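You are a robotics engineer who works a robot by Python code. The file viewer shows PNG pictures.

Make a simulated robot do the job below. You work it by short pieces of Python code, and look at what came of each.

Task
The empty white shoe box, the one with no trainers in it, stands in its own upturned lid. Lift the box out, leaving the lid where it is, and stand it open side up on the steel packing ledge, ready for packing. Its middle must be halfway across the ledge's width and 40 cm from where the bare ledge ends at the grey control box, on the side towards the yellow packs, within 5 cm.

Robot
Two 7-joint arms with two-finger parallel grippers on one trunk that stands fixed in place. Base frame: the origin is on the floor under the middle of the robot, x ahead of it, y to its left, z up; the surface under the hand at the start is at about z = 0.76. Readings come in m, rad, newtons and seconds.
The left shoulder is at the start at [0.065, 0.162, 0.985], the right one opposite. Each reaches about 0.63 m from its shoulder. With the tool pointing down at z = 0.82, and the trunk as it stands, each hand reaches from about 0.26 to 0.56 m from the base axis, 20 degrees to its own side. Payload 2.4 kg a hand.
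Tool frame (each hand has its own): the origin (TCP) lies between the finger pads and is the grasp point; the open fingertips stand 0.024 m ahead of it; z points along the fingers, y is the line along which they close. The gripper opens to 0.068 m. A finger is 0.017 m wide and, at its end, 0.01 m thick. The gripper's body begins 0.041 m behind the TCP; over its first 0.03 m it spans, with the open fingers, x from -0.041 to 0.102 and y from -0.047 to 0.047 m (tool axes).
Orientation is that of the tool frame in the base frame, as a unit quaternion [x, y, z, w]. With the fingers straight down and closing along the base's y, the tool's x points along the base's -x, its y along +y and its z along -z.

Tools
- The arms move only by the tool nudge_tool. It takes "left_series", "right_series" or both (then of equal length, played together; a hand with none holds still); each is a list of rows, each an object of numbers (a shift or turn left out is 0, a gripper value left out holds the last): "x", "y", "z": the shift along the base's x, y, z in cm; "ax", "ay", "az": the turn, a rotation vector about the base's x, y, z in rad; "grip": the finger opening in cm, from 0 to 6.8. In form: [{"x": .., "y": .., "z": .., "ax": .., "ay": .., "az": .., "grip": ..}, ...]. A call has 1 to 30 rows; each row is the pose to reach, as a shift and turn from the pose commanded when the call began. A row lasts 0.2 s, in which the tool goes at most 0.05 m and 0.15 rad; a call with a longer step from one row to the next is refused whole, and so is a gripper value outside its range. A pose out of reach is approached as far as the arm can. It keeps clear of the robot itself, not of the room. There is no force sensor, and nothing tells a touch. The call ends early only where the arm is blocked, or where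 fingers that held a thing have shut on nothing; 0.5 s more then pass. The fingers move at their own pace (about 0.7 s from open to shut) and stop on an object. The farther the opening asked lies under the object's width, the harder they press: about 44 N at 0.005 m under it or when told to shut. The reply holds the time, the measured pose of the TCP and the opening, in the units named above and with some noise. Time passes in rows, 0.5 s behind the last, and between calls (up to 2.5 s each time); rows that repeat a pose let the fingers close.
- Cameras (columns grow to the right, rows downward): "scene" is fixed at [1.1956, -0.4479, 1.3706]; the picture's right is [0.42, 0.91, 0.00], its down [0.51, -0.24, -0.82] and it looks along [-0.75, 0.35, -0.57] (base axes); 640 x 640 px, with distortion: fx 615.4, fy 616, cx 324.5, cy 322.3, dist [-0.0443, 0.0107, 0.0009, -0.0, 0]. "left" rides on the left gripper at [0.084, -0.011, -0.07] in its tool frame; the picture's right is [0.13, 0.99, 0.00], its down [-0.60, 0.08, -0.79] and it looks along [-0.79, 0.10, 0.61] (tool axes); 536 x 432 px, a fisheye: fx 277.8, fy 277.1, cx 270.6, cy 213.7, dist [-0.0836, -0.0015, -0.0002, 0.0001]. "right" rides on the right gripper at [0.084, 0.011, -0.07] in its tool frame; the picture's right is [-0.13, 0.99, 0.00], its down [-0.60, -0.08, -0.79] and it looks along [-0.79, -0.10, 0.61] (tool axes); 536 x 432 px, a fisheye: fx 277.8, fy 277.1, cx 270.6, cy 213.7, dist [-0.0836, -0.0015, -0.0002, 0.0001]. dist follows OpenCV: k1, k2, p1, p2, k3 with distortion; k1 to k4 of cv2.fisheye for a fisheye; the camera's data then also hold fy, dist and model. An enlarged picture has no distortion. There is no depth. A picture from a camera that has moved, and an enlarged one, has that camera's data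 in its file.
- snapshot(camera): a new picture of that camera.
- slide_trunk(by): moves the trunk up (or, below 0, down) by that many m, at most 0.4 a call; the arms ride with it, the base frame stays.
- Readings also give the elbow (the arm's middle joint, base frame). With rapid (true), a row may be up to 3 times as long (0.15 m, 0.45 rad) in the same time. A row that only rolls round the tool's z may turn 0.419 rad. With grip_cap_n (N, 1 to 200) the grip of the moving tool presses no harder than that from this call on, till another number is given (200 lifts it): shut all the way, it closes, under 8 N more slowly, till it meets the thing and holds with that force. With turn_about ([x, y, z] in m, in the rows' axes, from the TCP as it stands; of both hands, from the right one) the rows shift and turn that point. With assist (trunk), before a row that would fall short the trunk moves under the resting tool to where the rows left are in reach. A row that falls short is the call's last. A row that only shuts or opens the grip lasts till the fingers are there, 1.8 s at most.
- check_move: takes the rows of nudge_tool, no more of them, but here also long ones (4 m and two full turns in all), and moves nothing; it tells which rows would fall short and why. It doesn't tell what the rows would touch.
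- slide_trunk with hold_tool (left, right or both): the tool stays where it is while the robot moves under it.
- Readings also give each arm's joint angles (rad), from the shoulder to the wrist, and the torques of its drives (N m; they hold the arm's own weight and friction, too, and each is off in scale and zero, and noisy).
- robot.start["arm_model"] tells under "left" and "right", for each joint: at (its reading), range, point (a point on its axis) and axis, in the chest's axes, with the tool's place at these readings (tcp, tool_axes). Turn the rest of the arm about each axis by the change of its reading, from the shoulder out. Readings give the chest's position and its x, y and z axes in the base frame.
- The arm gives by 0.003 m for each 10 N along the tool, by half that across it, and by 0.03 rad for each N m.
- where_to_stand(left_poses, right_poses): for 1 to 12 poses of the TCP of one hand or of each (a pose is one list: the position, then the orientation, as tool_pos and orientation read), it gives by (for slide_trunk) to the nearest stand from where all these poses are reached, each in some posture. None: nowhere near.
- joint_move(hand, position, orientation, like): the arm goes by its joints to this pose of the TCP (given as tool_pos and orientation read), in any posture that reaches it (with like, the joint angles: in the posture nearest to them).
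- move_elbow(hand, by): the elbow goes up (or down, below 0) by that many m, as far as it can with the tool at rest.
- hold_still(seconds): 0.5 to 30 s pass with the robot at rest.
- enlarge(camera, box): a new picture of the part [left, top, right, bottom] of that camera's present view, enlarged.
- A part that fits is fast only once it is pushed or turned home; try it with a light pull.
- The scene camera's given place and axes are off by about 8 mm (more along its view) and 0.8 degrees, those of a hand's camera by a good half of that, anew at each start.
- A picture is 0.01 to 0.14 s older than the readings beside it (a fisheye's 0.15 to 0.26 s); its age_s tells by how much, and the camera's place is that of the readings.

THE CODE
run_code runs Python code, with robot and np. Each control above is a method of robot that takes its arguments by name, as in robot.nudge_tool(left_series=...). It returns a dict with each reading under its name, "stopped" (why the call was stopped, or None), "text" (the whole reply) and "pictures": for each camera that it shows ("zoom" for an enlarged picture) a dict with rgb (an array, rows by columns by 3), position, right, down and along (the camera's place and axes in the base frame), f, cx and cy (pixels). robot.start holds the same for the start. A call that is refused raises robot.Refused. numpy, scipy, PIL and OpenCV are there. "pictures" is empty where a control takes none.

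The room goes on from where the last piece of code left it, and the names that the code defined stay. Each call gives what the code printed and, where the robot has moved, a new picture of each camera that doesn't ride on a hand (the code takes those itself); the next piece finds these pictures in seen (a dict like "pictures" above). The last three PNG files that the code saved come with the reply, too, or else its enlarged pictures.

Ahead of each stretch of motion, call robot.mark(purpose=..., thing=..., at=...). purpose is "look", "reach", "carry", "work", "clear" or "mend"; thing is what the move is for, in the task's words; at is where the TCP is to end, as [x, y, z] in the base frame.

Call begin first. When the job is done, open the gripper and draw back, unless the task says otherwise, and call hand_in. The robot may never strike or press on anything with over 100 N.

Request:
begin()

```text
The code runs in /workdir/runs/start0.
clock: 0.0
left_tool_pos: [0.3972, 0.2173, 1.028]
left_orientation: [-0.001, 1.0, 0.0, -0.001]
left_width: 0.0679
left_joint angles: [2.381, 0.784, -1.649, 1.346, 1.939, -2.014, 0.63]
left_joint torques: [8.57, -2.09, 3.09, -1.27, -0.01, 0.06, 0.02]
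left_elbow: [0.2203, 0.3125, 1.0907]
right_tool_pos: [0.4097, -0.1932, 1.0427]
right_orientation: [0.0, 1.0, 0.0, 0.0]
right_width: 0.0679
right_joint angles: [2.405, 0.656, -1.679, 1.216, -1.175, 2.012, -2.52]
right_joint torques: [8.56, -2.15, 3.06, -0.52, 0.1, -0.09, -0.03]
right_elbow: [0.2295, -0.2894, 1.1084]
trunk travel left (down, up): [-0.201, 0.648]
chest position: [0.0512, -0.0004, 0.9871]
chest axes: [[0.9819, -0.0002, -0.1893], [0.0002, 1.0, -0.0002], [0.1893, 0.0002, 0.9819]]
at 0 s; pictures: scene
```

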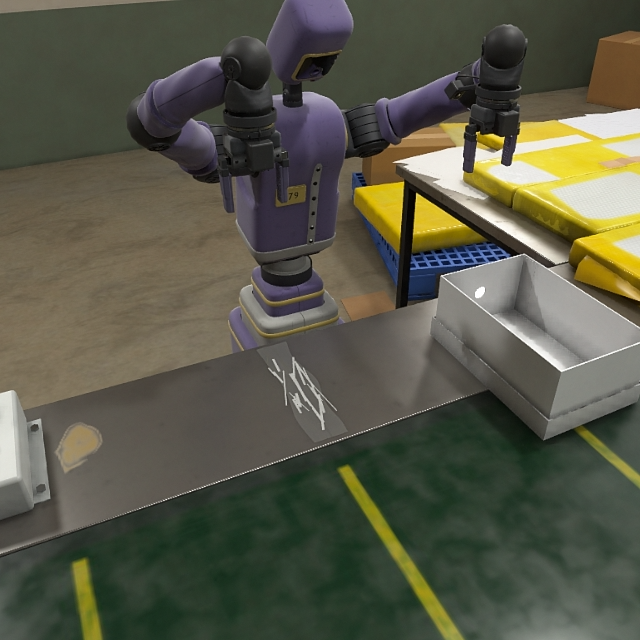

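```python
from PIL import Image
import cv2
print(robot.start.keys())
s=robot.start['pictures']['scene']
print({k:v for k,v in s.items() if k!='rgb'})
L=robot.snapshot(camera='left')['pictures']['left']
R=robot.snapshot(camera='right')['pictures']['right']
for n,p in (('L',L),('R',R)):
    print({k:v for k,v in p.items() if k!='rgb'})
    Image.fromarray(p['rgb']).resize((1072,864),Image.LANCZOS).save(n+'.png')
Image.fromarray(s['rgb']).resize((1280,1280),Image.LANCZOS).save('S.png')
print(robot.start['arm_model'])
```

```text
dict_keys(['stopped', 'text', 'clock', 'left_tool_pos', 'left_orientation', 'left_width', 'left_joint angles', 'left_joint torques', 'left_elbow', 'right_tool_pos', 'right_orientation', 'right_width', 'right_joint angles', 'right_joint torques', 'right_elbow', 'trunk travel left (down, up)', 'chest position', 'chest axes', 'pictures', 'arm_model'])
{'position': array([ 1.1956, -0.4479,  1.3706]), 'right': array([0.4221, 0.9066, 0.    ]), 'down': array([ 0.5141, -0.2394, -0.8236]), 'along': array([-0.7467,  0.3477, -0.5671]), 'f': 615.4, 'cx': 324.5, 'cy': 322.3, 'fy': 616.0, 'dist': array([-0.0443,  0.0107,  0.0009, -0.    ,  0.    ]), 'model': 'radial', 'age_s': 0.113}
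{'position': array([0.3132, 0.2054, 1.0982]), 'right': array([-1.290e-01,  9.916e-01,  2.000e-04]), 'down': array([0.6053, 0.0785, 0.7921]), 'along': array([ 0.7854,  0.1022, -0.6105]), 'f': 277.8, 'cx': 270.6, 'cy': 213.7, 'fy': 277.1, 'dist': array([-0.0836, -0.0015, -0.0002,  0.0001]), 'model': 'fisheye', 'age_s': 0.195}
{'position': array([ 0.3271, -0.1835,  1.1119]), 'right': array([ 0.1294,  0.9916, -0.0017]), 'down': array([ 0.6055, -0.0776,  0.7921]), 'along': array([ 0.7852, -0.1035, -0.6105]), 'f': 277.8, 'cx': 270.6, 'cy': 213.7, 'fy': 277.1, 'dist': array([-0.0836, -0.0015, -0.0002,  0.0001]), 'model': 'fisheye', 'age_s': 0.24}
{'left': {'at': [2.38045, 0.78313, -1.64934, 1.34582, 1.93854, -2.01376, 0.62954], 'range': [[-1.15192, 2.96706], [-0.40143, 2.56563], [-2.56563, 2.56563], [0.03491, 2.51327], [-2.86234, 2.86234], [-2.00713, 2.00713], [-3.00197, 3.00197]], 'point': [[0.0142, 0.1009, -0.0004], [0.0142, 0.162, -0.0004], [0.049, 0.2127, 0.0366], [0.1445, 0.3123, 0.1351], [0.1985, 0.2968, 0.1853], [0.2937, 0.217, 0.2696], [0.3044, 0.2171, 0.2157]], 'axis': [[0.0, -1.0, -0.0002], [-0.7281, -0.0002, 0.6854], [-0.4857, -0.7054, -0.5162], [0.688, 0.0557, -0.7236], [-0.6339, 0.5315, -0.5618], [-0.5769, -0.8088, -0.1141], [-0.1936, -0.0003, 0.9811]], 'slides': [False, False, False, False, False, False, False], 'tcp': [0.3259, 0.2171, 0.1068], 'tool_axes': [[-0.9811, -0.0008, -0.1936], [-0.0008, 1.0, 0.0001], [0.1936, 0.0003, -0.9811]]}, 'right': {'at': [2.40524, 0.65624, -1.67831, 1.21562, -1.17391, 2.01271, -2.51956], 'range': [[-1.15192, 2.96706], [-0.40143, 2.56563], [-2.56563, 2.56563], [0.03491, 2.51327], [-2.86234, 2.86234], [-2.00713, 2.00713], [-3.00197, 3.00197]], 'point': [[0.0142, -0.1013, -0.0005], [0.0142, -0.1624, -0.0005], [0.0521, -0.2062, 0.0419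], [0.1533, -0.2878, 0.1506], [0.207, -0.2727, 0.2014], [0.3028, -0.1937, 0.2857], [0.3135, -0.1937, 0.2318]], 'axis': [[0.0, -1.0, -0.0002], [0.7449, 0.0002, -0.6672], [0.5286, -0.6102, 0.5901], [-0.6969, 0.0848, 0.7121], [0.6381, 0.5263, 0.5619], [-0.5711, 0.8131, -0.113], [0.1939, -0.0002, -0.981]], 'slides': [False, False, False, False, False, False, False], 'tcp': [0.335, -0.1937, 0.1229], 'tool_axes': [[-0.981, 0.0006, -0.1939], [0.0006, 1.0, 0.0], [0.1939, -0.0002, -0.981]]}}
at 0 s; pictures: L.png, R.png, S.png
```

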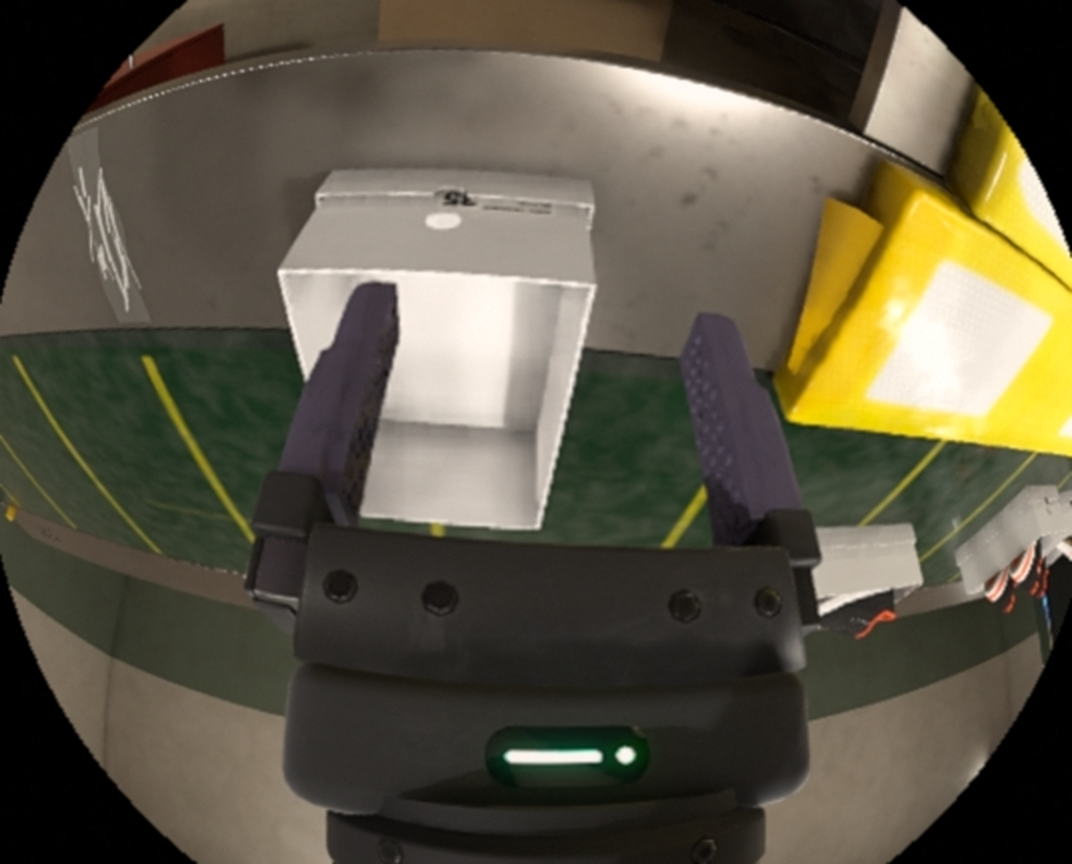

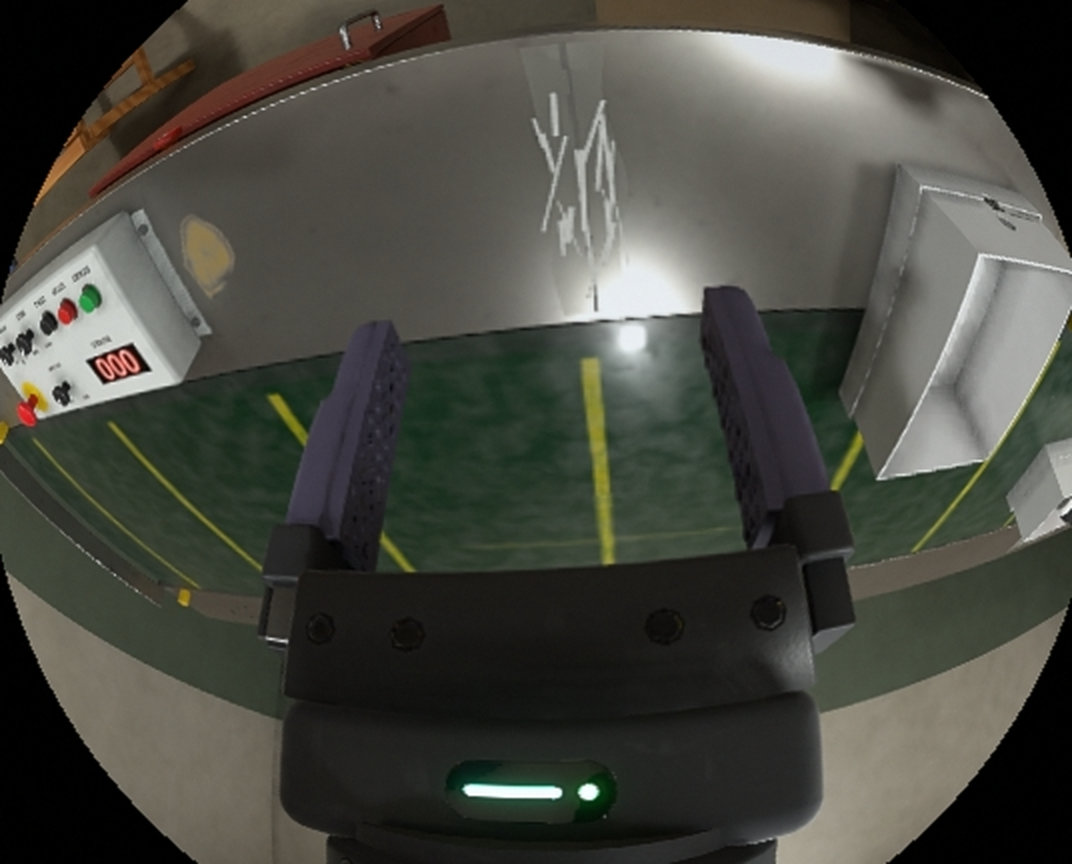

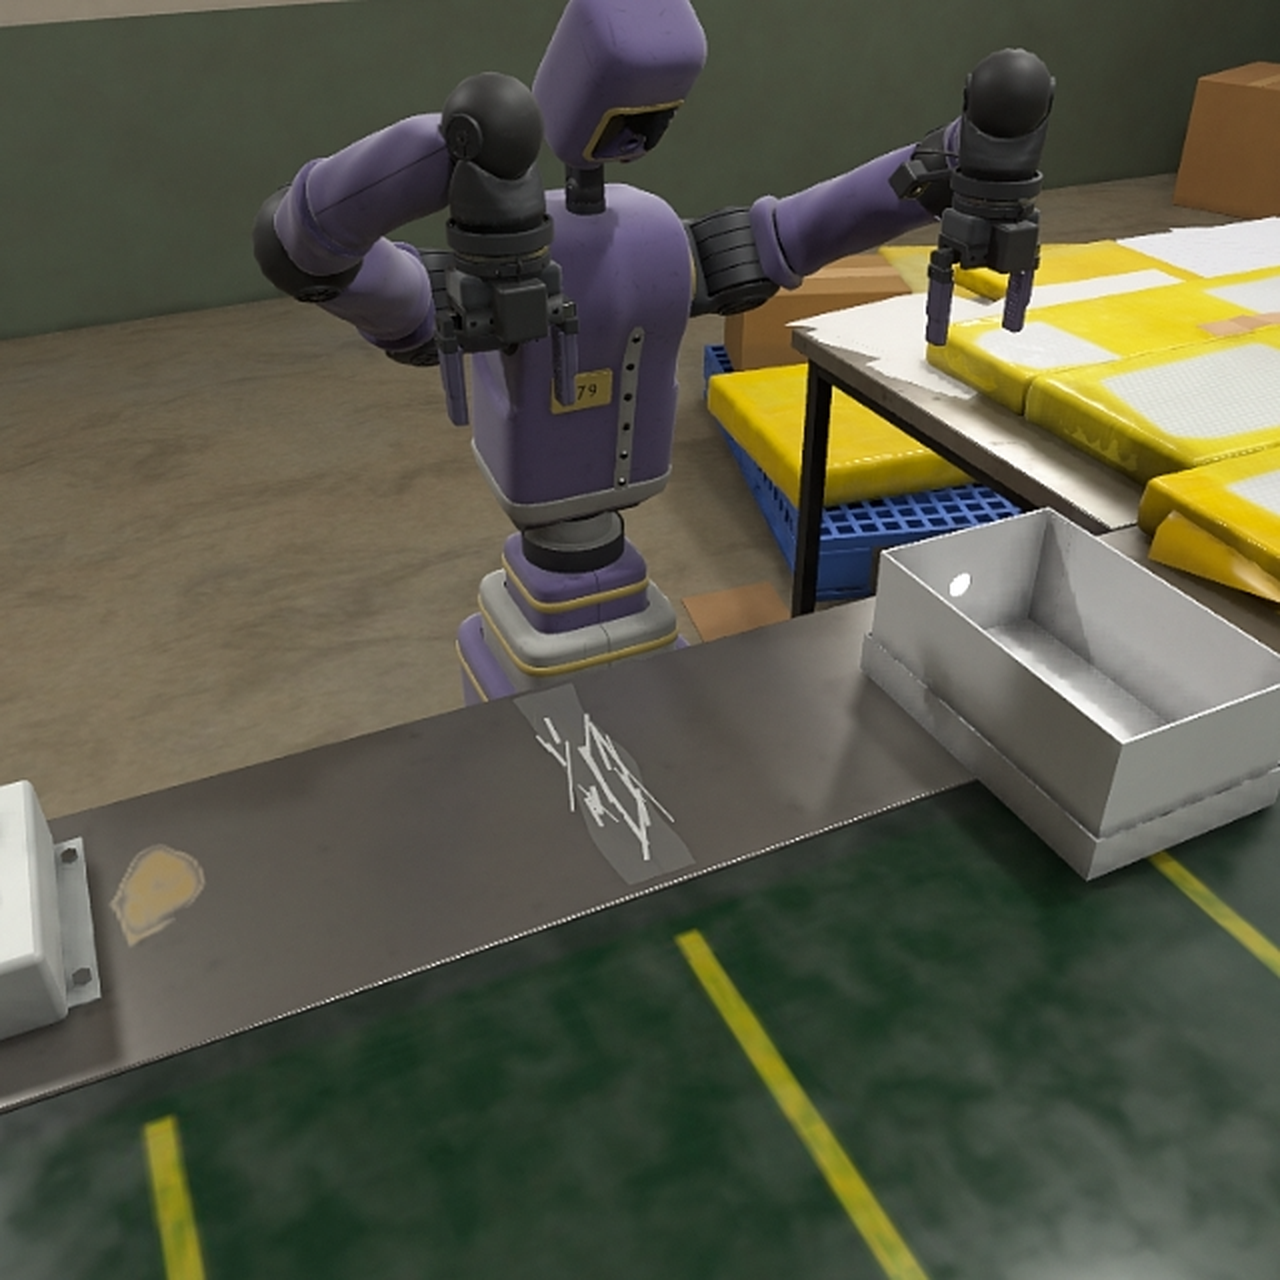

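```python
def ray(p,u,v):
    K=np.array([[p['f'],0,p['cx']],[0,p.get('fy',p['f']),p['cy']],[0,0,1.]])
    pt=np.array([[[u,v]]],float)
    m=p.get('model')
    if m=='fisheye': q=cv2.fisheye.undistortPoints(pt,K,np.array(p['dist'],float))[0,0]
    elif m=='radial': q=cv2.undistortPoints(pt,K,np.array(p['dist'],float))[0,0]
    else: q=np.array([(u-p['cx'])/p['f'],(v-p['cy'])/p.get('fy',p['f'])])
    d=q[0]*np.array(p['right'])+q[1]*np.array(p['down'])+np.array(p['along'])
    return np.array(p['position']),d/np.linalg.norm(d)
def onz(p,u,v,z):
    o,d=ray(p,u,v); return o+d*(z-o[2])/d[2]
def tri(*obs):
    A=np.zeros((3,3));b=np.zeros(3);rs=[]
    for p,u,v in obs:
        o,d=ray(p,u,v);M=np.eye(3)-np.outer(d,d);A+=M;b+=M@o;rs.append((o,M))
    x=np.linalg.solve(A,b)
    return x,[round(float(np.linalg.norm(M@(x-o))),4) for o,M in rs]
def proj(p,X):
    X=np.atleast_2d(np.array(X,float))-np.array(p['position'])
    c=np.stack([X@np.array(p['right']),X@np.array(p['down']),X@np.array(p['along'])],1)
    K=np.array([[p['f'],0,p['cx']],[0,p.get('fy',p['f']),p['cy']],[0,0,1.]])
    m=p.get('model')
    if m=='fisheye': return cv2.fisheye.projectPoints(c[None],np.zeros(3),np.zeros(3),K,np.array(p['dist'],float))[0][0]
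    if m=='radial': return cv2.projectPoints(c,np.zeros(3),np.zeros(3),K,np.array(p['dist'],float))[0][:,0]
    return np.stack([c[:,0]/c[:,2]*K[0,0]+K[0,2],c[:,1]/c[:,2]*K[1,1]+K[1,2]],1)
np.set_printoptions(precision=4,suppress=True)
def zoom(cam,box,name):
    z=robot.enlarge(camera=cam,box=box)['pictures']['zoom']
    Image.fromarray(z['rgb']).save(name+'.png'); print(name,z['rgb'].shape,{k:v for k,v in z.items() if k!='rgb'})
    return z
Z1=zoom('scene',[420,235,640,455],'Z1')
Z2=zoom('left',[120,65,330,275],'Z2')
Z3=zoom('right',[366,65,536,250],'Z3')
```

```text
Z1 (640, 640, 3) {'position': array([ 1.1956, -0.4479,  1.3706]), 'right': array([0.4221, 0.9066, 0.    ]), 'down': array([ 0.5141, -0.2394, -0.8236]), 'along': array([-0.7467,  0.3477, -0.5671]), 'f': 1759.2, 'cx': -273.5, 'cy': 254.7, 'age_s': 0.113}
Z2 (536, 536, 3) {'position': array([0.3132, 0.2054, 1.0982]), 'right': array([-0.129 ,  0.9916,  0.0002]), 'down': array([0.6053, 0.0785, 0.7921]), 'along': array([ 0.7854,  0.1022, -0.6105]), 'f': 538.3, 'cx': 400.1, 'cy': 395.5, 'age_s': 0.195}
Z3 (536, 536, 3) {'position': array([ 0.3271, -0.1835,  1.1119]), 'right': array([ 0.1294,  0.9916, -0.0017]), 'down': array([ 0.6055, -0.0776,  0.7921]), 'along': array([ 0.7852, -0.1035, -0.6105]), 'f': 224.1, 'cx': 55.2, 'cy': 480.4, 'age_s': 0.24}
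at 0 s; pictures: Z1.png, Z2.png, Z3.png
```

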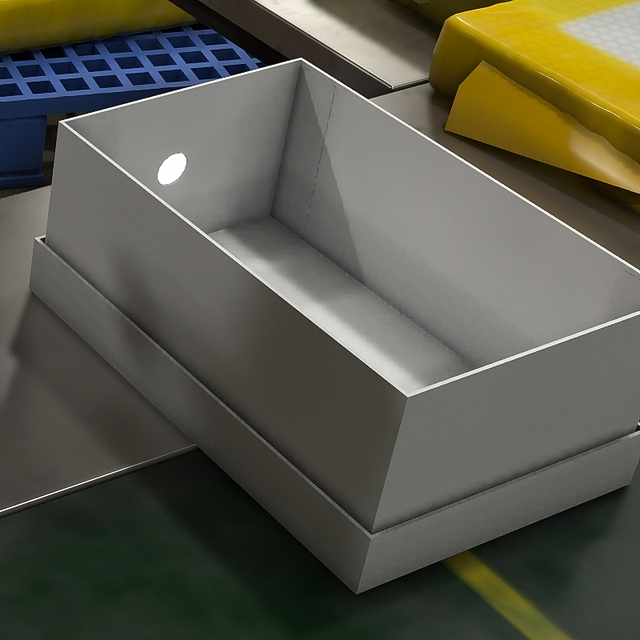

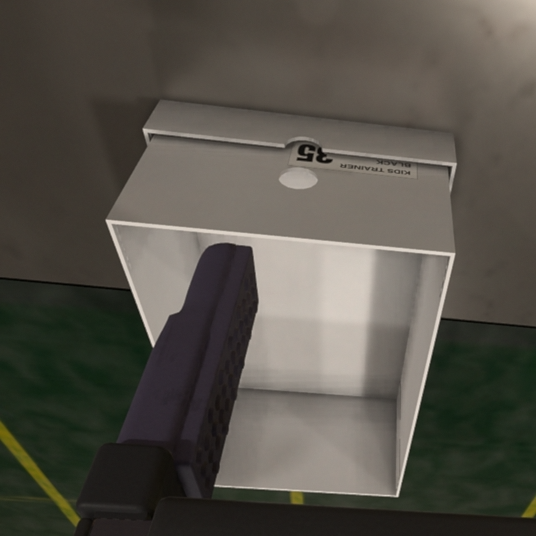

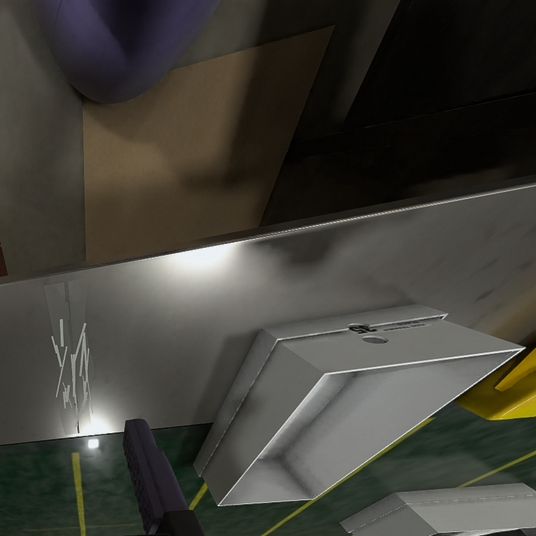

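```python
P={
'A':[(Z1,60,122),(Z2,107,220),(Z3,326,373)],
'B':[(Z1,302,59),(Z2,454,253),(Z3,524,348)],
'C':[(Z1,408,396),(Z3,219,505)],
'D':[(Z2,398,496),(Z3,313,499)],
'a':[(Z1,35,238),(Z2,143,130),(Z3,277,339)],
'b':[(Z2,457,163),(Z3,447,315)],
'c':[(Z1,372,537),(Z3,200,477)],
'a0':[(Z1,30,290),(Z2,160,99),(Z3,263,328)],
'b0':[(Z2,453,133),(Z3,414,305)],
'hole':[(Z1,172,168),(Z2,298,178),(Z3,375,340)]}
for k,v in P.items():
    print(k,*tri(*v), ' hands only', tri(*v[1:]) if len(v)==3 else '')
Z4=zoom('scene',[0,370,180,570],'Z4')
Z5=zoom('right',[0,70,160,230],'Z5')
Z6=zoom('right',[180,5,370,195],'Z6')
```

```text
A [0.4871 0.0882 0.8692] [0.0049, 0.0046, 0.0041]  hands only (array([0.4823, 0.0864, 0.8752]), [0.0001, 0.0001])
B [0.4858 0.2615 0.8683] [0.0047, 0.0053, 0.0057]  hands only (array([0.4785, 0.2542, 0.877 ]), [0.0001, 0.0001])
C [0.7631 0.0966 0.8677] [0.0033, 0.0033]  hands only 
D [0.7502 0.2603 0.8751] [0.0016, 0.0016]  hands only 
a [0.4835 0.083  0.7878] [0.0043, 0.0045, 0.0036]  hands only (array([0.4791, 0.0811, 0.7946]), [0.0004, 0.0004])
b [0.4752 0.2603 0.7966] [0.0004, 0.0004]  hands only 
c [0.7699 0.0913 0.7883] [0.0034, 0.0034]  hands only 
a0 [0.4834 0.0838 0.7506] [0.0051, 0.0056, 0.0049]  hands only (array([0.4777, 0.0817, 0.7605]), [0.0001, 0.0001])
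b0 [0.4763 0.2605 0.7575] [0.0002, 0.0002]  hands only 
hole [0.4866 0.1747 0.8147] [0.0049, 0.0053, 0.0048]  hands only (array([0.4806, 0.1706, 0.823 ]), [0.0002, 0.0002])
Z4 (640, 640, 3) {'position': array([ 1.1956, -0.4479,  1.3706]), 'right': array([0.4221, 0.9066, 0.    ]), 'down': array([ 0.5141, -0.2394, -0.8236]), 'along': array([-0.7467,  0.3477, -0.5671]), 'f': 1932.7, 'cx': 1047.3, 'cy': -150.2, 'age_s': 0.113}
Z5 (536, 536, 3) {'position': array([ 0.3271, -0.1835,  1.1119]), 'right': array([ 0.1294,  0.9916, -0.0017]), 'down': array([ 0.6055, -0.0776,  0.7921]), 'along': array([ 0.7852, -0.1035, -0.6105]), 'f': 237.3, 'cx': 508.8, 'cy': 508.8, 'age_s': 0.24}
Z6 (536, 536, 3) {'position': array([ 0.3271, -0.1835,  1.1119]), 'right': array([ 0.1294,  0.9916, -0.0017]), 'down': array([ 0.6055, -0.0776,  0.7921]), 'along': array([ 0.7852, -0.1035, -0.6105]), 'f': 506.8, 'cx': 253.7, 'cy': 570.1, 'age_s': 0.24}
at 0 s; pictures: Z4.png, Z5.png, Z6.png
```

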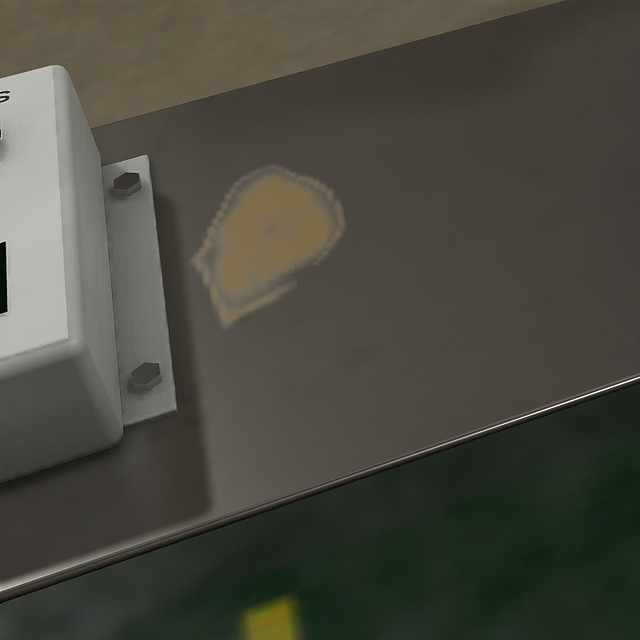

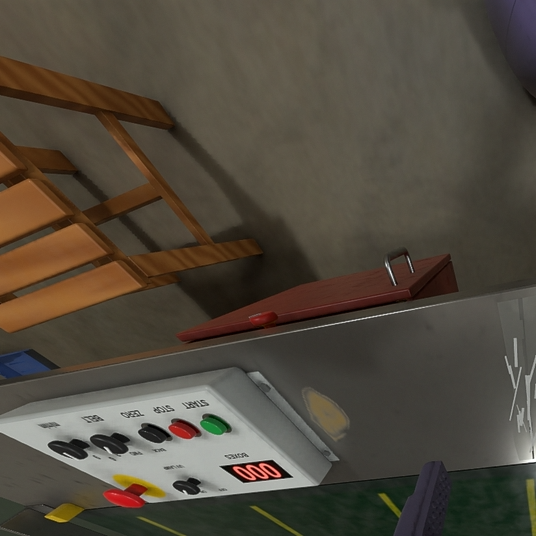

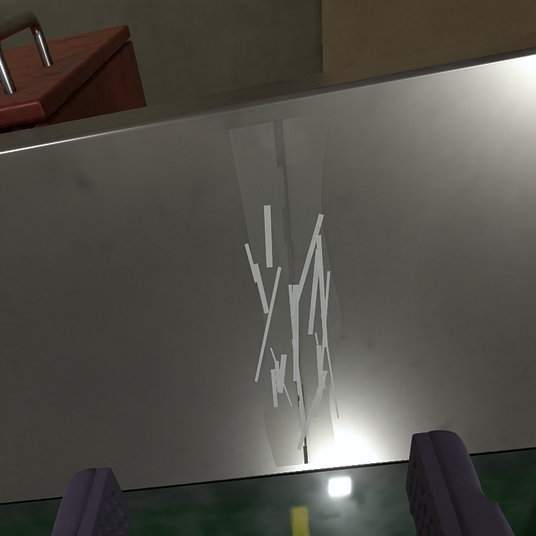

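```python
print('flange near',tri((Z4,148,155),(Z5,258,371)), onz(Z5,258,371,0.762), onz(Z4,148,155,0.762))
print('flange far',tri((Z4,176,409),(Z5,340,460)), onz(Z5,340,460,0.762), onz(Z4,176,409,0.762))
print('box foot',onz(Z4,122,440,0.76),onz(Z4,101,165,0.762),onz(Z4,122,426,0.762))
z=0.76
print('near edge R',[onz(Z6,u,v,z) for u,v in [(0,153),(200,115),(535,53)]], onz(Z5,300,332,z),onz(Z5,450,302,z))
print('far edge R',[onz(Z6,u,v,z) for u,v in [(0,502),(200,483),(400,462),(535,448)]])
print('far edge L',[onz(Z2,u,v,z) for u,v in [(0,278),(125,290),(445,319),(535,327)]])
print('near edge L',[onz(L,u/2,v/2,z) for u,v in [(200,77),(450,48),(700,80),(860,133)]])
print('near edge S',[onz(s,u/2,v/2,z) for u,v in [(60,818),(500,699),(860,600)]])
print('far edge S',[onz(s,u/2,v/2,z) for u,v in [(10,1107),(500,941),(960,786)]])
print('scratch',tri((Z6,256,381),(s,572/2,810/2)),tri((Z6,321,214),(s,588/2,716/2)),tri((Z6,267,206),(s,548/2,718/2)))
```

```text
flange near (array([ 0.4277, -0.5501,  0.753 ]), [0.0038, 0.0038]) [ 0.4243 -0.5458  0.762 ] [ 0.4432 -0.5456  0.762 ]
flange far (array([ 0.5907, -0.549 ,  0.754 ]), [0.0016, 0.0016]) [ 0.5848 -0.5428  0.762 ] [ 0.6    -0.5463  0.762 ]
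box foot [ 0.605  -0.5668  0.76  ] [ 0.4411 -0.5652  0.762 ] [ 0.5998 -0.566   0.762 ]
near edge R [array([ 0.3891, -0.333 ,  0.76  ]), array([ 0.3877, -0.2205,  0.76  ]), array([ 0.3864, -0.0531,  0.76  ])] [ 0.3917 -0.4529  0.76  ] [ 0.3881 -0.2597  0.76  ]
far edge R [array([ 0.6411, -0.4732,  0.76  ]), array([ 0.6417, -0.2755,  0.76  ]), array([ 0.64  , -0.0936,  0.76  ]), array([0.639 , 0.0207, 0.76  ])]
far edge L [array([ 0.6366, -0.076 ,  0.76  ]), array([0.6368, 0.02  , 0.76  ]), array([0.6353, 0.2867, 0.76  ]), array([0.6347, 0.3674, 0.76  ])]
near edge L [array([ 0.3845, -0.0229,  0.76  ]), array([0.3848, 0.1596, 0.76  ]), array([0.3825, 0.3144, 0.76  ]), array([0.3786, 0.4423, 0.76  ])]
near edge S [array([ 0.412 , -0.5592,  0.76  ]), array([ 0.4113, -0.2179,  0.76  ]), array([0.4081, 0.1341, 0.76  ])]
far edge S [array([ 0.6595, -0.6017,  0.76  ]), array([ 0.6582, -0.3044,  0.76  ]), array([0.66  , 0.0595, 0.76  ])]
scratch (array([ 0.5508, -0.2112,  0.75  ]), [0.0003, 0.0003]) (array([ 0.4458, -0.156 ,  0.7459]), [0.0016, 0.0016]) (array([ 0.4368, -0.1882,  0.7481]), [0.002, 0.002])
at 0 s; pictures: none, as the robot has not moved
```

```python
print('belt line end',tri((Z6,299,508),(s,688/2,933/2)), tri((Z6,299,508),(L,16/2,356/2)))
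print('ledge scratch',tri((Z6,321,214),(L,101/2,169/2)))
p0=np.array(robot.start['left_tool_pos'])
def row(p,az=0,ax=0,ay=0,grip=None,base=None):
    d=(np.array(p)-(p0 if base is None else base))*100
    r=dict(x=float(d[0]),y=float(d[1]),z=float(d[2]),ax=float(ax),ay=float(ay),az=float(az))
    if grip is not None: r['grip']=float(grip)
    return r
for off in (0.0,0.025,0.04):
    gy=0.170-off
    rows=[row([0.481,gy,0.93],1.59),row([0.481,gy,0.855],1.59),row([0.481,gy,0.925],1.59),row([0.48,0.06,0.925],0.8),row([0.512-off,-0.011,0.91],0),row([0.512-off,-0.011,0.853],0),row([0.512-off,-0.011,0.93],0)]
    print(off,robot.check_move(left_series=rows)['text'])
Z7=zoom('scene',[440,350,570,460],'Z7')
Z8=zoom('left',[135,75,215,155],'Z8')
Z9=zoom('left',[245,80,325,160],'Z9')
```

```text
belt line end (array([ 0.6959, -0.1864,  0.7506]), [0.0002, 0.0002]) (array([ 0.5228, -0.1851,  0.9124]), [0.0056, 0.0056])
ledge scratch (array([ 0.4443, -0.158 ,  0.7525]), [0.0011, 0.0011])
0.0 left hand would fall short: row 5, 6, 7 (row 5: the arm is stretched; short by 0.036 m and 0.349 rad; no clear posture reaches the last pose from here; it does with the tool turned by [0.0, -0.524, 0.0] rad about the base axes; with assist the robot looks for a place from which the rows are in reach)
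0.025 left hand would fall short: row 7 (row 7: the arm is stretched; short by 0.019 m and 0.0 rad; no clear posture reaches the last pose from here; it does with the tool turned by [0.0, -0.262, 0.0] rad about the base axes; with assist the robot looks for a place from which the rows are in reach)
0.04 every row is in reach
Z7 (640, 640, 3) {'position': array([ 1.1956, -0.4479,  1.3706]), 'right': array([0.4221, 0.9066, 0.    ]), 'down': array([ 0.5141, -0.2394, -0.8236]), 'along': array([-0.7467,  0.3477, -0.5671]), 'f': 2983.9, 'cx': -560.8, 'cy': -83.4, 'age_s': 0.113}
Z8 (536, 536, 3) {'position': array([0.3132, 0.2054, 1.0982]), 'right': array([-0.129 ,  0.9916,  0.0002]), 'down': array([0.6053, 0.0785, 0.7921]), 'along': array([ 0.7854,  0.1022, -0.6105]), 'f': 1263.5, 'cx': 795.6, 'cy': 813.4, 'age_s': 0.195}
Z9 (536, 536, 3) {'position': array([0.3132, 0.2054, 1.0982]), 'right': array([-0.129 ,  0.9916,  0.0002]), 'down': array([0.6053, 0.0785, 0.7921]), 'along': array([ 0.7854,  0.1022, -0.6105]), 'f': 1532.3, 'cx': 176.5, 'cy': 838.1, 'age_s': 0.195}
at 0 s; pictures: scene, Z7.png, Z8.png, Z9.png
```

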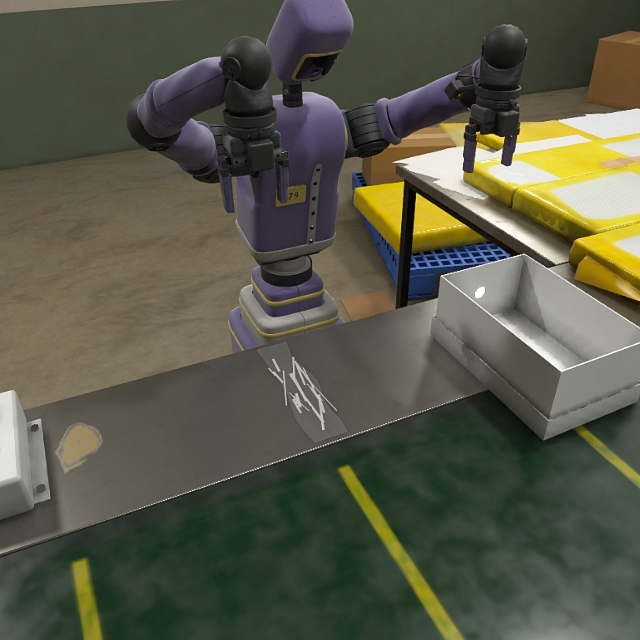

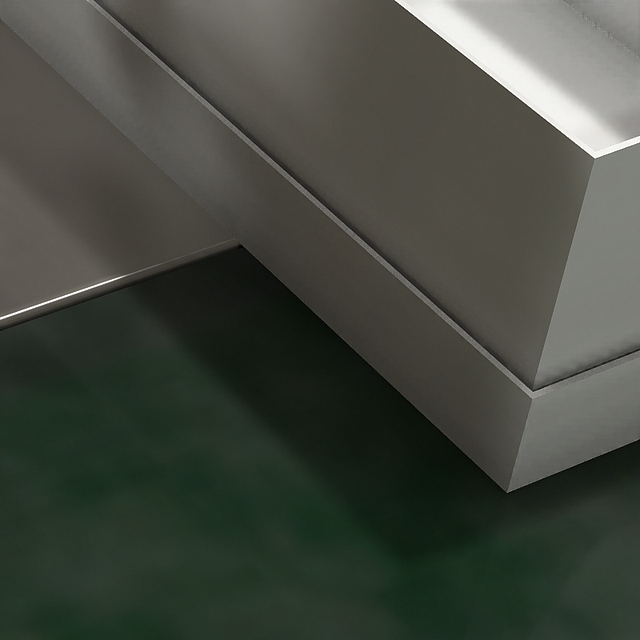

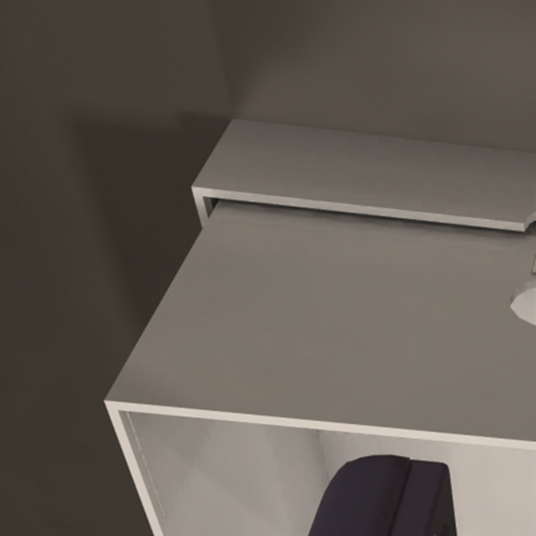

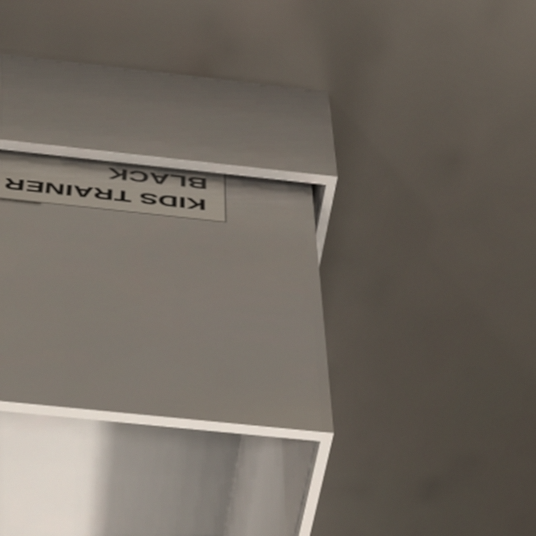

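```python
from scipy.spatial.transform import Rotation as Rot
def ease(n,r=2):
    v=np.ones(n)
    for i in range(r):
        v[i]=min(v[i],(i+1)/(r+1)); v[n-1-i]=min(v[n-1-i],(i+1)/(r+1))
    return np.cumsum(v)/v.sum()
pre=np.array([0.482,0.130,0.925]); yaw=1.585
rows=[row(p0+(pre-p0)*t,az=yaw*t,grip=6.8+(3.6-6.8)*min(1,t*1.5)) for t in ease(13)]
print(robot.check_move(left_series=rows)['text'])
robot.mark(purpose='reach',thing='empty white shoe box',at=[0.482,0.130,0.853])
r=robot.nudge_tool(left_series=rows); print(r['text'])
L2=robot.snapshot(camera='left')['pictures']['left']
Image.fromarray(L2['rgb']).resize((1072,864),Image.LANCZOS).save('L.png')
Z10=zoom('left',[130,60,410,340],'Z10')
Z11=zoom('scene',[400,170,580,350],'Z11')
```

```text
every row is in reach
clock: 3.6
left_tool_pos: [0.481, 0.1306, 0.9254]
left_orientation: [0.712, -0.702, 0.002, -0.002]
left_width: 0.0371
left_joint angles: [2.232, 0.386, -2.021, 1.054, 2.072, -1.573, 2.155]
left_joint torques: [10.86, -0.19, 2.71, -1.77, -0.01, 0.04, 0.01]
left_elbow: [0.2771, 0.2288, 1.0793]
right_tool_pos: [0.4079, -0.1936, 1.0417]
right_orientation: [0.0, 1.0, 0.0, 0.0]
right_width: 0.0679
right_joint angles: [2.407, 0.66, -1.677, 1.222, -1.173, 2.014, -2.515]
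right_joint torques: [8.16, -1.86, 3.04, -0.34, 0.08, -0.03, -0.01]
right_elbow: [0.2295, -0.2894, 1.1084]
left joints allow a turn about the tool's z of: [5.061, -0.873]
trunk travel left (down, up): [-0.201, 0.648]
chest position: [0.0509, -0.0008, 0.9886]
chest axes: [[0.9818, 0.0001, -0.1899], [0.0, 1.0, 0.0004], [0.1899, -0.0004, 0.9818]]
Z10 (536, 536, 3) {'position': array([0.4945, 0.0451, 0.9959]), 'right': array([-0.9896, -0.1441, -0.0035]), 'down': array([-0.0906,  0.6036,  0.7921]), 'along': array([-0.112 ,  0.7842, -0.6104]), 'f': 393.8, 'cx': 269.4, 'cy': 302.0, 'age_s': 0.208}
Z11 (640, 640, 3) {'position': array([ 1.1956, -0.4479,  1.3706]), 'right': array([0.4221, 0.9066, 0.    ]), 'down': array([ 0.5141, -0.2394, -0.8236]), 'along': array([-0.7467,  0.3477, -0.5671]), 'f': 2155.9, 'cx': -264.7, 'cy': 540.9, 'age_s': 0.092}
at 4 s; pictures: scene, L.png, Z10.png, Z11.png
```

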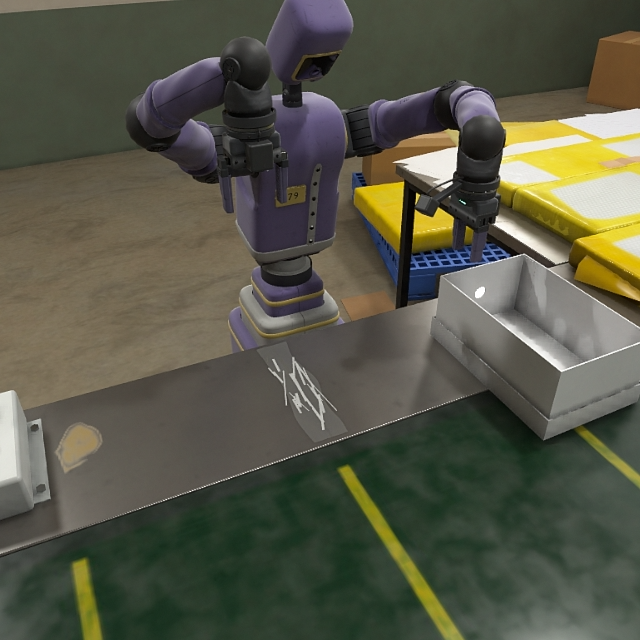

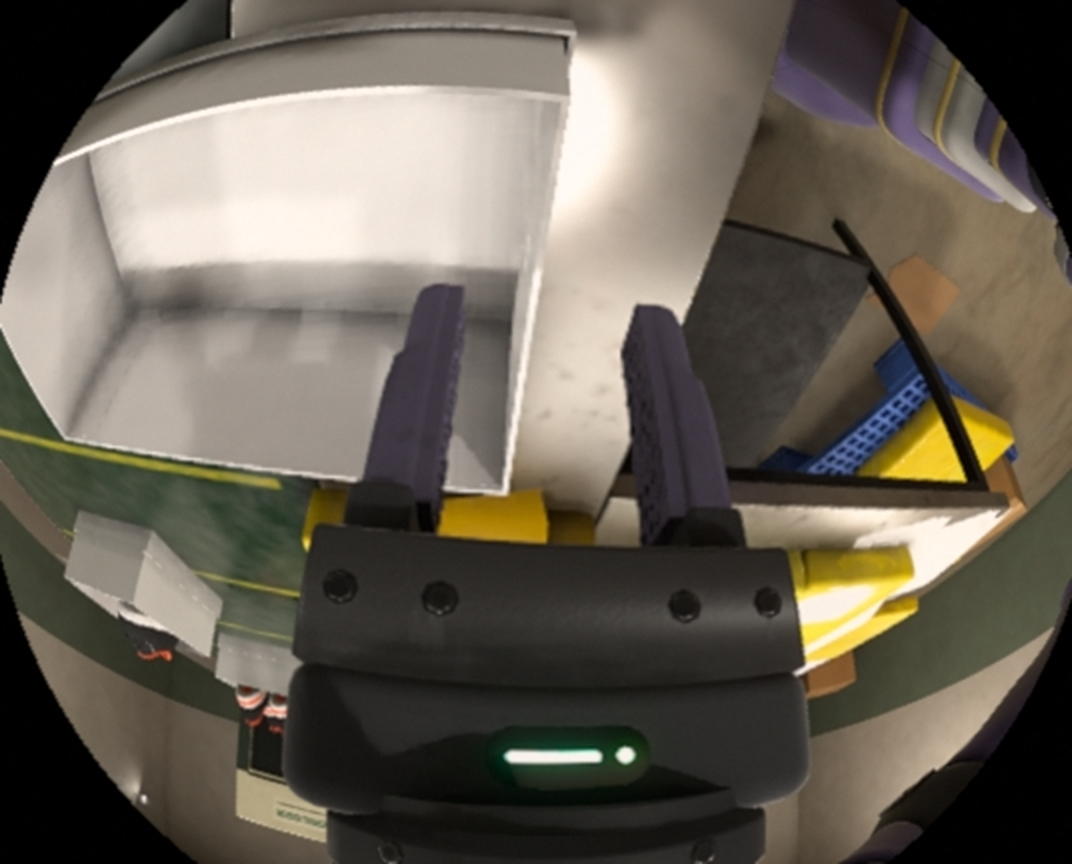

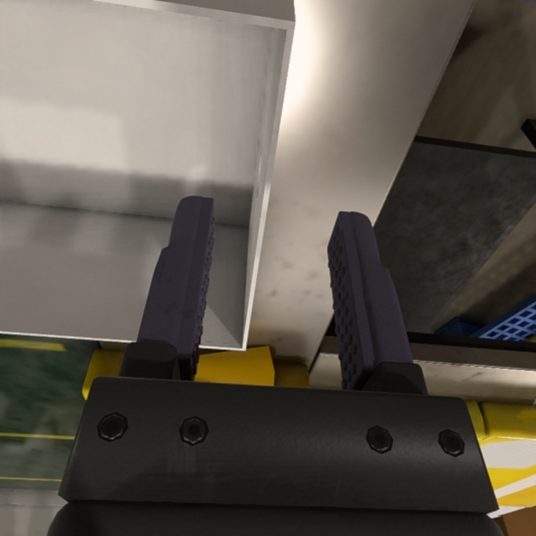

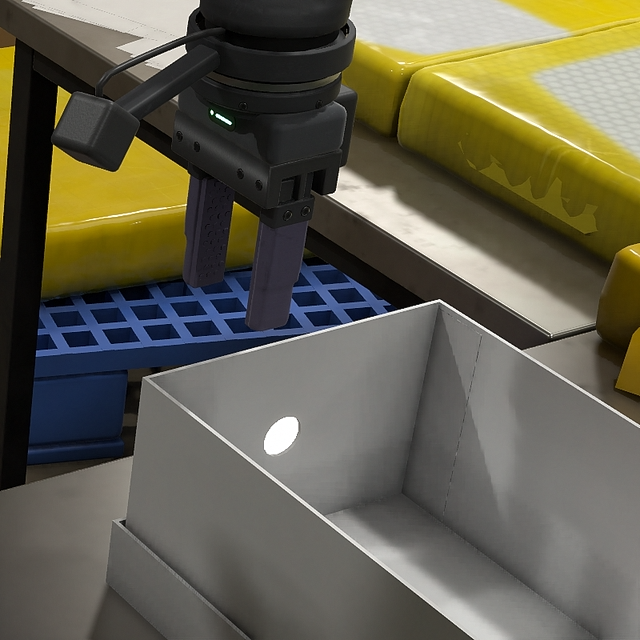

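```python
print('A',tri((Z10,294,21),(Z8,105,400),(Z3,326,373)),tri((Z10,294,21),(Z8,105,400)))
print('B',tri((Z10,246,350),(Z9,333,433),(Z3,524,348)),tri((Z10,246,350),(Z9,333,433)))
print('D',tri((L2,65/2,438/2),(Z2,398,496),(Z3,313,499)))
for z in (0.871,0.875):
    a=onz(Z10,294,21,z);b=onz(Z10,246,350,z);print(z,a,b,np.arctan2(a[0]-b[0],b[1]-a[1]))
    a=onz(Z8,105,400,z);b=onz(Z9,333,433,z);d=onz(Z2,398,496,z);print(z,a,b,d,np.arctan2(a[0]-b[0],b[1]-a[1]),np.arctan2(d[1]-b[1],d[0]-b[0]))
Rm=Rot.from_quat(r['left_orientation']).as_matrix();tp=np.array(r['left_tool_pos'])
print(Rm)
tips=[tp+Rm@np.array([x,y,0.024]) for y in (-0.0185,0.0185) for x in (0.0085,-0.0085)]
print(proj(Z10,tips)); 
tips=[tp+Rm@np.array([x,y,0.024]) for y in (-0.0285,0.0185) for x in (0.0085,-0.0085)]
print(proj(Z11,tips))
print(proj(Z11,[[0.4823,0.0864,0.875],[0.4785,0.256,0.875]]))
```

```text
A (array([0.4827, 0.084 , 0.8744]), [0.0032, 0.0015, 0.0024]) (array([0.4839, 0.0828, 0.8709]), [0.0015, 0.0015])
B (array([0.4794, 0.2548, 0.8745]), [0.0025, 0.0008, 0.002]) (array([0.48  , 0.2549, 0.8727]), [0.0014, 0.0014])
D (array([0.7521, 0.2604, 0.8729]), [0.0028, 0.0005, 0.0031])
0.871 [0.4829 0.0817 0.871 ] [0.4789 0.2558 0.871 ] 0.023116470887452285
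0.871 [0.485  0.0838 0.871 ] [0.4828 0.256  0.871 ] [0.7547 0.2609 0.871 ] 0.012764133870759106 0.017862326261053597
0.875 [0.4833 0.0805 0.875 ] [0.4794 0.249  0.875 ] 0.023116470887452237
0.875 [0.482 0.086 0.875] [0.4799 0.2551 0.875 ] [0.7469 0.2599 0.875 ] 0.012764133870759725 0.017862326261053572
[[ 0.0141 -0.9999  0.0057]
 [-0.9999 -0.0141  0.    ]
 [ 0.     -0.0057 -1.    ]]
[[215.8226 206.2126]
 [214.6373 246.8936]
 [336.4524 218.5609]
 [323.3513 256.8538]]
[[237.8932 313.8179]
 [268.3696 306.0263]
 [176.9309 270.9876]
 [206.7236 263.7205]]
[[130.72   354.4358]
 [416.7876 278.8452]]
at 4 s; pictures: none, as the robot has not moved
```

```python
robot.mark(purpose='reach',thing='empty white shoe box',at=[0.483,0.130,0.852])
rows=[dict(x=0.1*t,z=-7.3*t,az=0.003*t,ay=0.003*t,grip=g) for t,g in zip((0.2,0.55,0.85,1.0),(3.6,3.6,3.0,2.4))]
rows.append(dict(rows[-1],grip=0))
r=robot.nudge_tool(left_series=rows); print(r['text'])
rg=r
L3=robot.snapshot(camera='left')['pictures']['left']
Image.fromarray(L3['rgb']).resize((1072,864),Image.LANCZOS).save('L.png')
Z12=zoom('scene',[420,235,640,455],'Z12')
```

```text
clock: 5.5
left_tool_pos: [0.4824, 0.1304, 0.8521]
left_orientation: [0.712, -0.702, -0.002, 0.0]
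left_width: 0.0026
left_joint angles: [2.114, 0.415, -2.094, 1.166, 2.021, -1.375, 2.204]
left_joint torques: [10.68, 0.3, 2.85, -1.64, 0.0, 0.06, 0.12]
left_elbow: [0.2839, 0.2403, 1.0544]
right_tool_pos: [0.4079, -0.1938, 1.0417]
right_orientation: [0.001, 1.0, 0.0, 0.0]
right_width: 0.0679
right_joint angles: [2.407, 0.66, -1.677, 1.223, -1.173, 2.012, -2.515]
right_joint torques: [8.27, -2.54, 2.96, -0.62, 0.11, -0.08, -0.03]
right_elbow: [0.2295, -0.2894, 1.1084]
left joints allow a turn about the tool's z of: [5.236, -0.873]
trunk travel left (down, up): [-0.201, 0.648]
chest position: [0.0508, -0.0009, 0.9888]
chest axes: [[0.9818, 0.0, -0.1897], [0.0001, 1.0, 0.0005], [0.1897, -0.0005, 0.9818]]
Z12 (640, 640, 3) {'position': array([ 1.1956, -0.4479,  1.3706]), 'right': array([0.4221, 0.9066, 0.    ]), 'down': array([ 0.5141, -0.2394, -0.8236]), 'along': array([-0.7467,  0.3477, -0.5671]), 'f': 1759.2, 'cx': -273.5, 'cy': 254.7, 'age_s': 0.094}
at 6 s; pictures: scene, L.png, Z12.png
```

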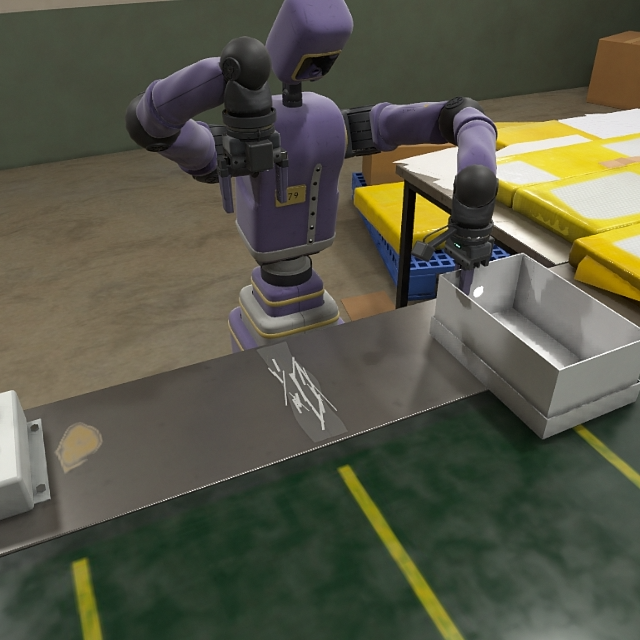

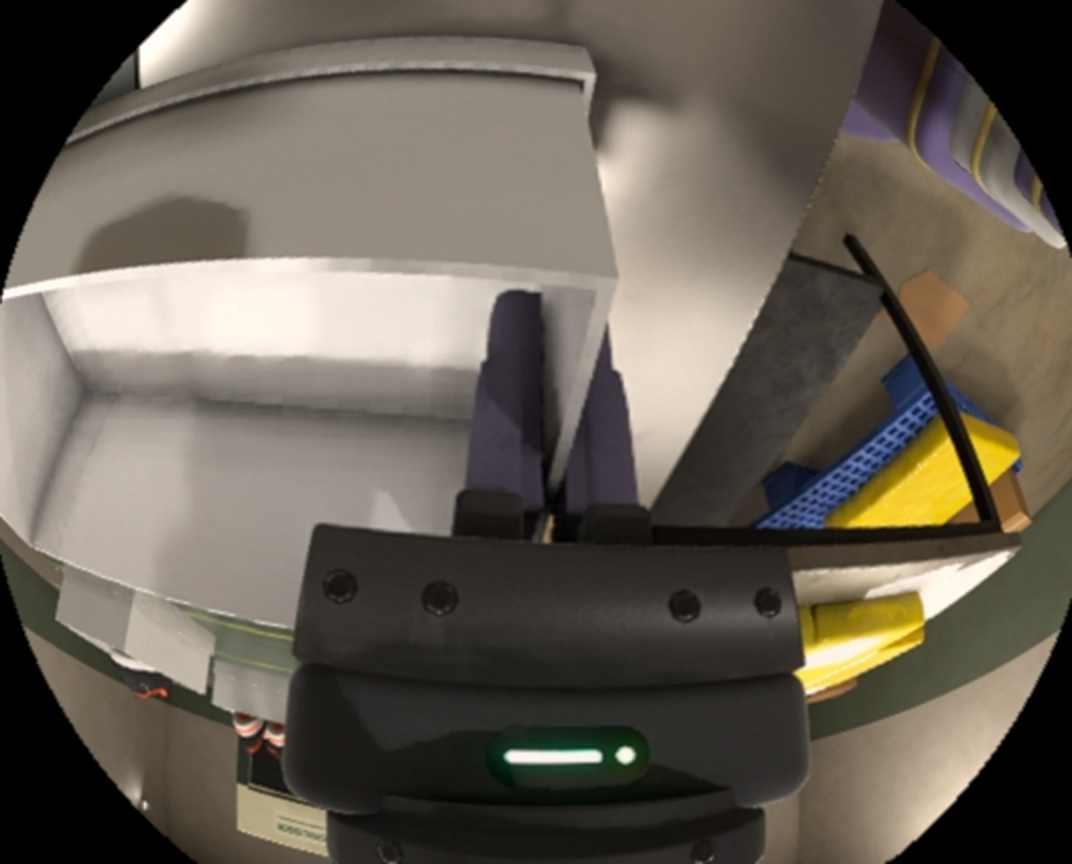

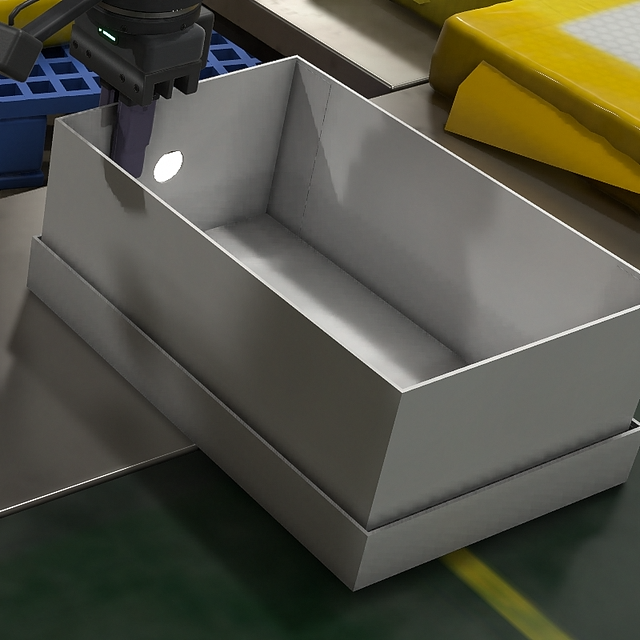

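```python
robot.mark(purpose='carry',thing='empty white shoe box',at=[0.484,0.130,0.917])
rows=[dict(x=0.1,z=z) for z in (0.4,1.3,2.5,3.9,5.4,6.5)]
r=robot.nudge_tool(left_series=rows); print(r['text'])
L4=robot.snapshot(camera='left')['pictures']['left']
Image.fromarray(L4['rgb']).resize((1072,864),Image.LANCZOS).save('L.png')
Z13=zoom('scene',[400,205,640,445],'Z13')
Z14=zoom('right',[366,65,536,280],'Z14')
```

```text
clock: 7.1
left_tool_pos: [0.4834, 0.1308, 0.9173]
left_orientation: [0.713, -0.701, -0.002, 0.002]
left_width: 0.0026
left_joint angles: [2.21, 0.38, -2.021, 1.042, 2.066, -1.567, 2.15]
left_joint torques: [11.2, -0.11, 3.2, -2.18, -0.13, 0.15, -0.02]
left_elbow: [0.2771, 0.2285, 1.0757]
right_tool_pos: [0.4079, -0.1937, 1.0417]
right_orientation: [0.0, 1.0, 0.0, 0.0]
right_width: 0.0679
right_joint angles: [2.407, 0.66, -1.677, 1.223, -1.173, 2.012, -2.515]
right_joint torques: [8.16, -2.25, 2.94, -1.09, 0.11, -0.04, -0.07]
right_elbow: [0.2295, -0.2894, 1.1084]
left joints allow a turn about the tool's z of: [5.061, -0.873]
trunk travel left (down, up): [-0.201, 0.648]
chest position: [0.051, -0.0009, 0.9888]
chest axes: [[0.9818, 0.0001, -0.1898], [0.0, 1.0, 0.0005], [0.1898, -0.0005, 0.9818]]
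Z13 (640, 640, 3) {'position': array([ 1.1956, -0.4479,  1.3706]), 'right': array([0.4221, 0.9066, 0.    ]), 'down': array([ 0.5141, -0.2394, -0.8236]), 'along': array([-0.7467,  0.3477, -0.5671]), 'f': 1613.2, 'cx': -198.1, 'cy': 313.3, 'age_s': 0.111}
Z14 (536, 536, 3) {'position': array([ 0.3265, -0.1838,  1.1123]), 'right': array([ 0.1281,  0.9917, -0.0007]), 'down': array([ 0.6044, -0.0776,  0.7928]), 'along': array([ 0.7863, -0.102 , -0.6094]), 'f': 204.6, 'cx': 97.1, 'cy': 438.6, 'age_s': 0.238}
at 7 s; pictures: scene, L.png, Z13.png, Z14.png
```

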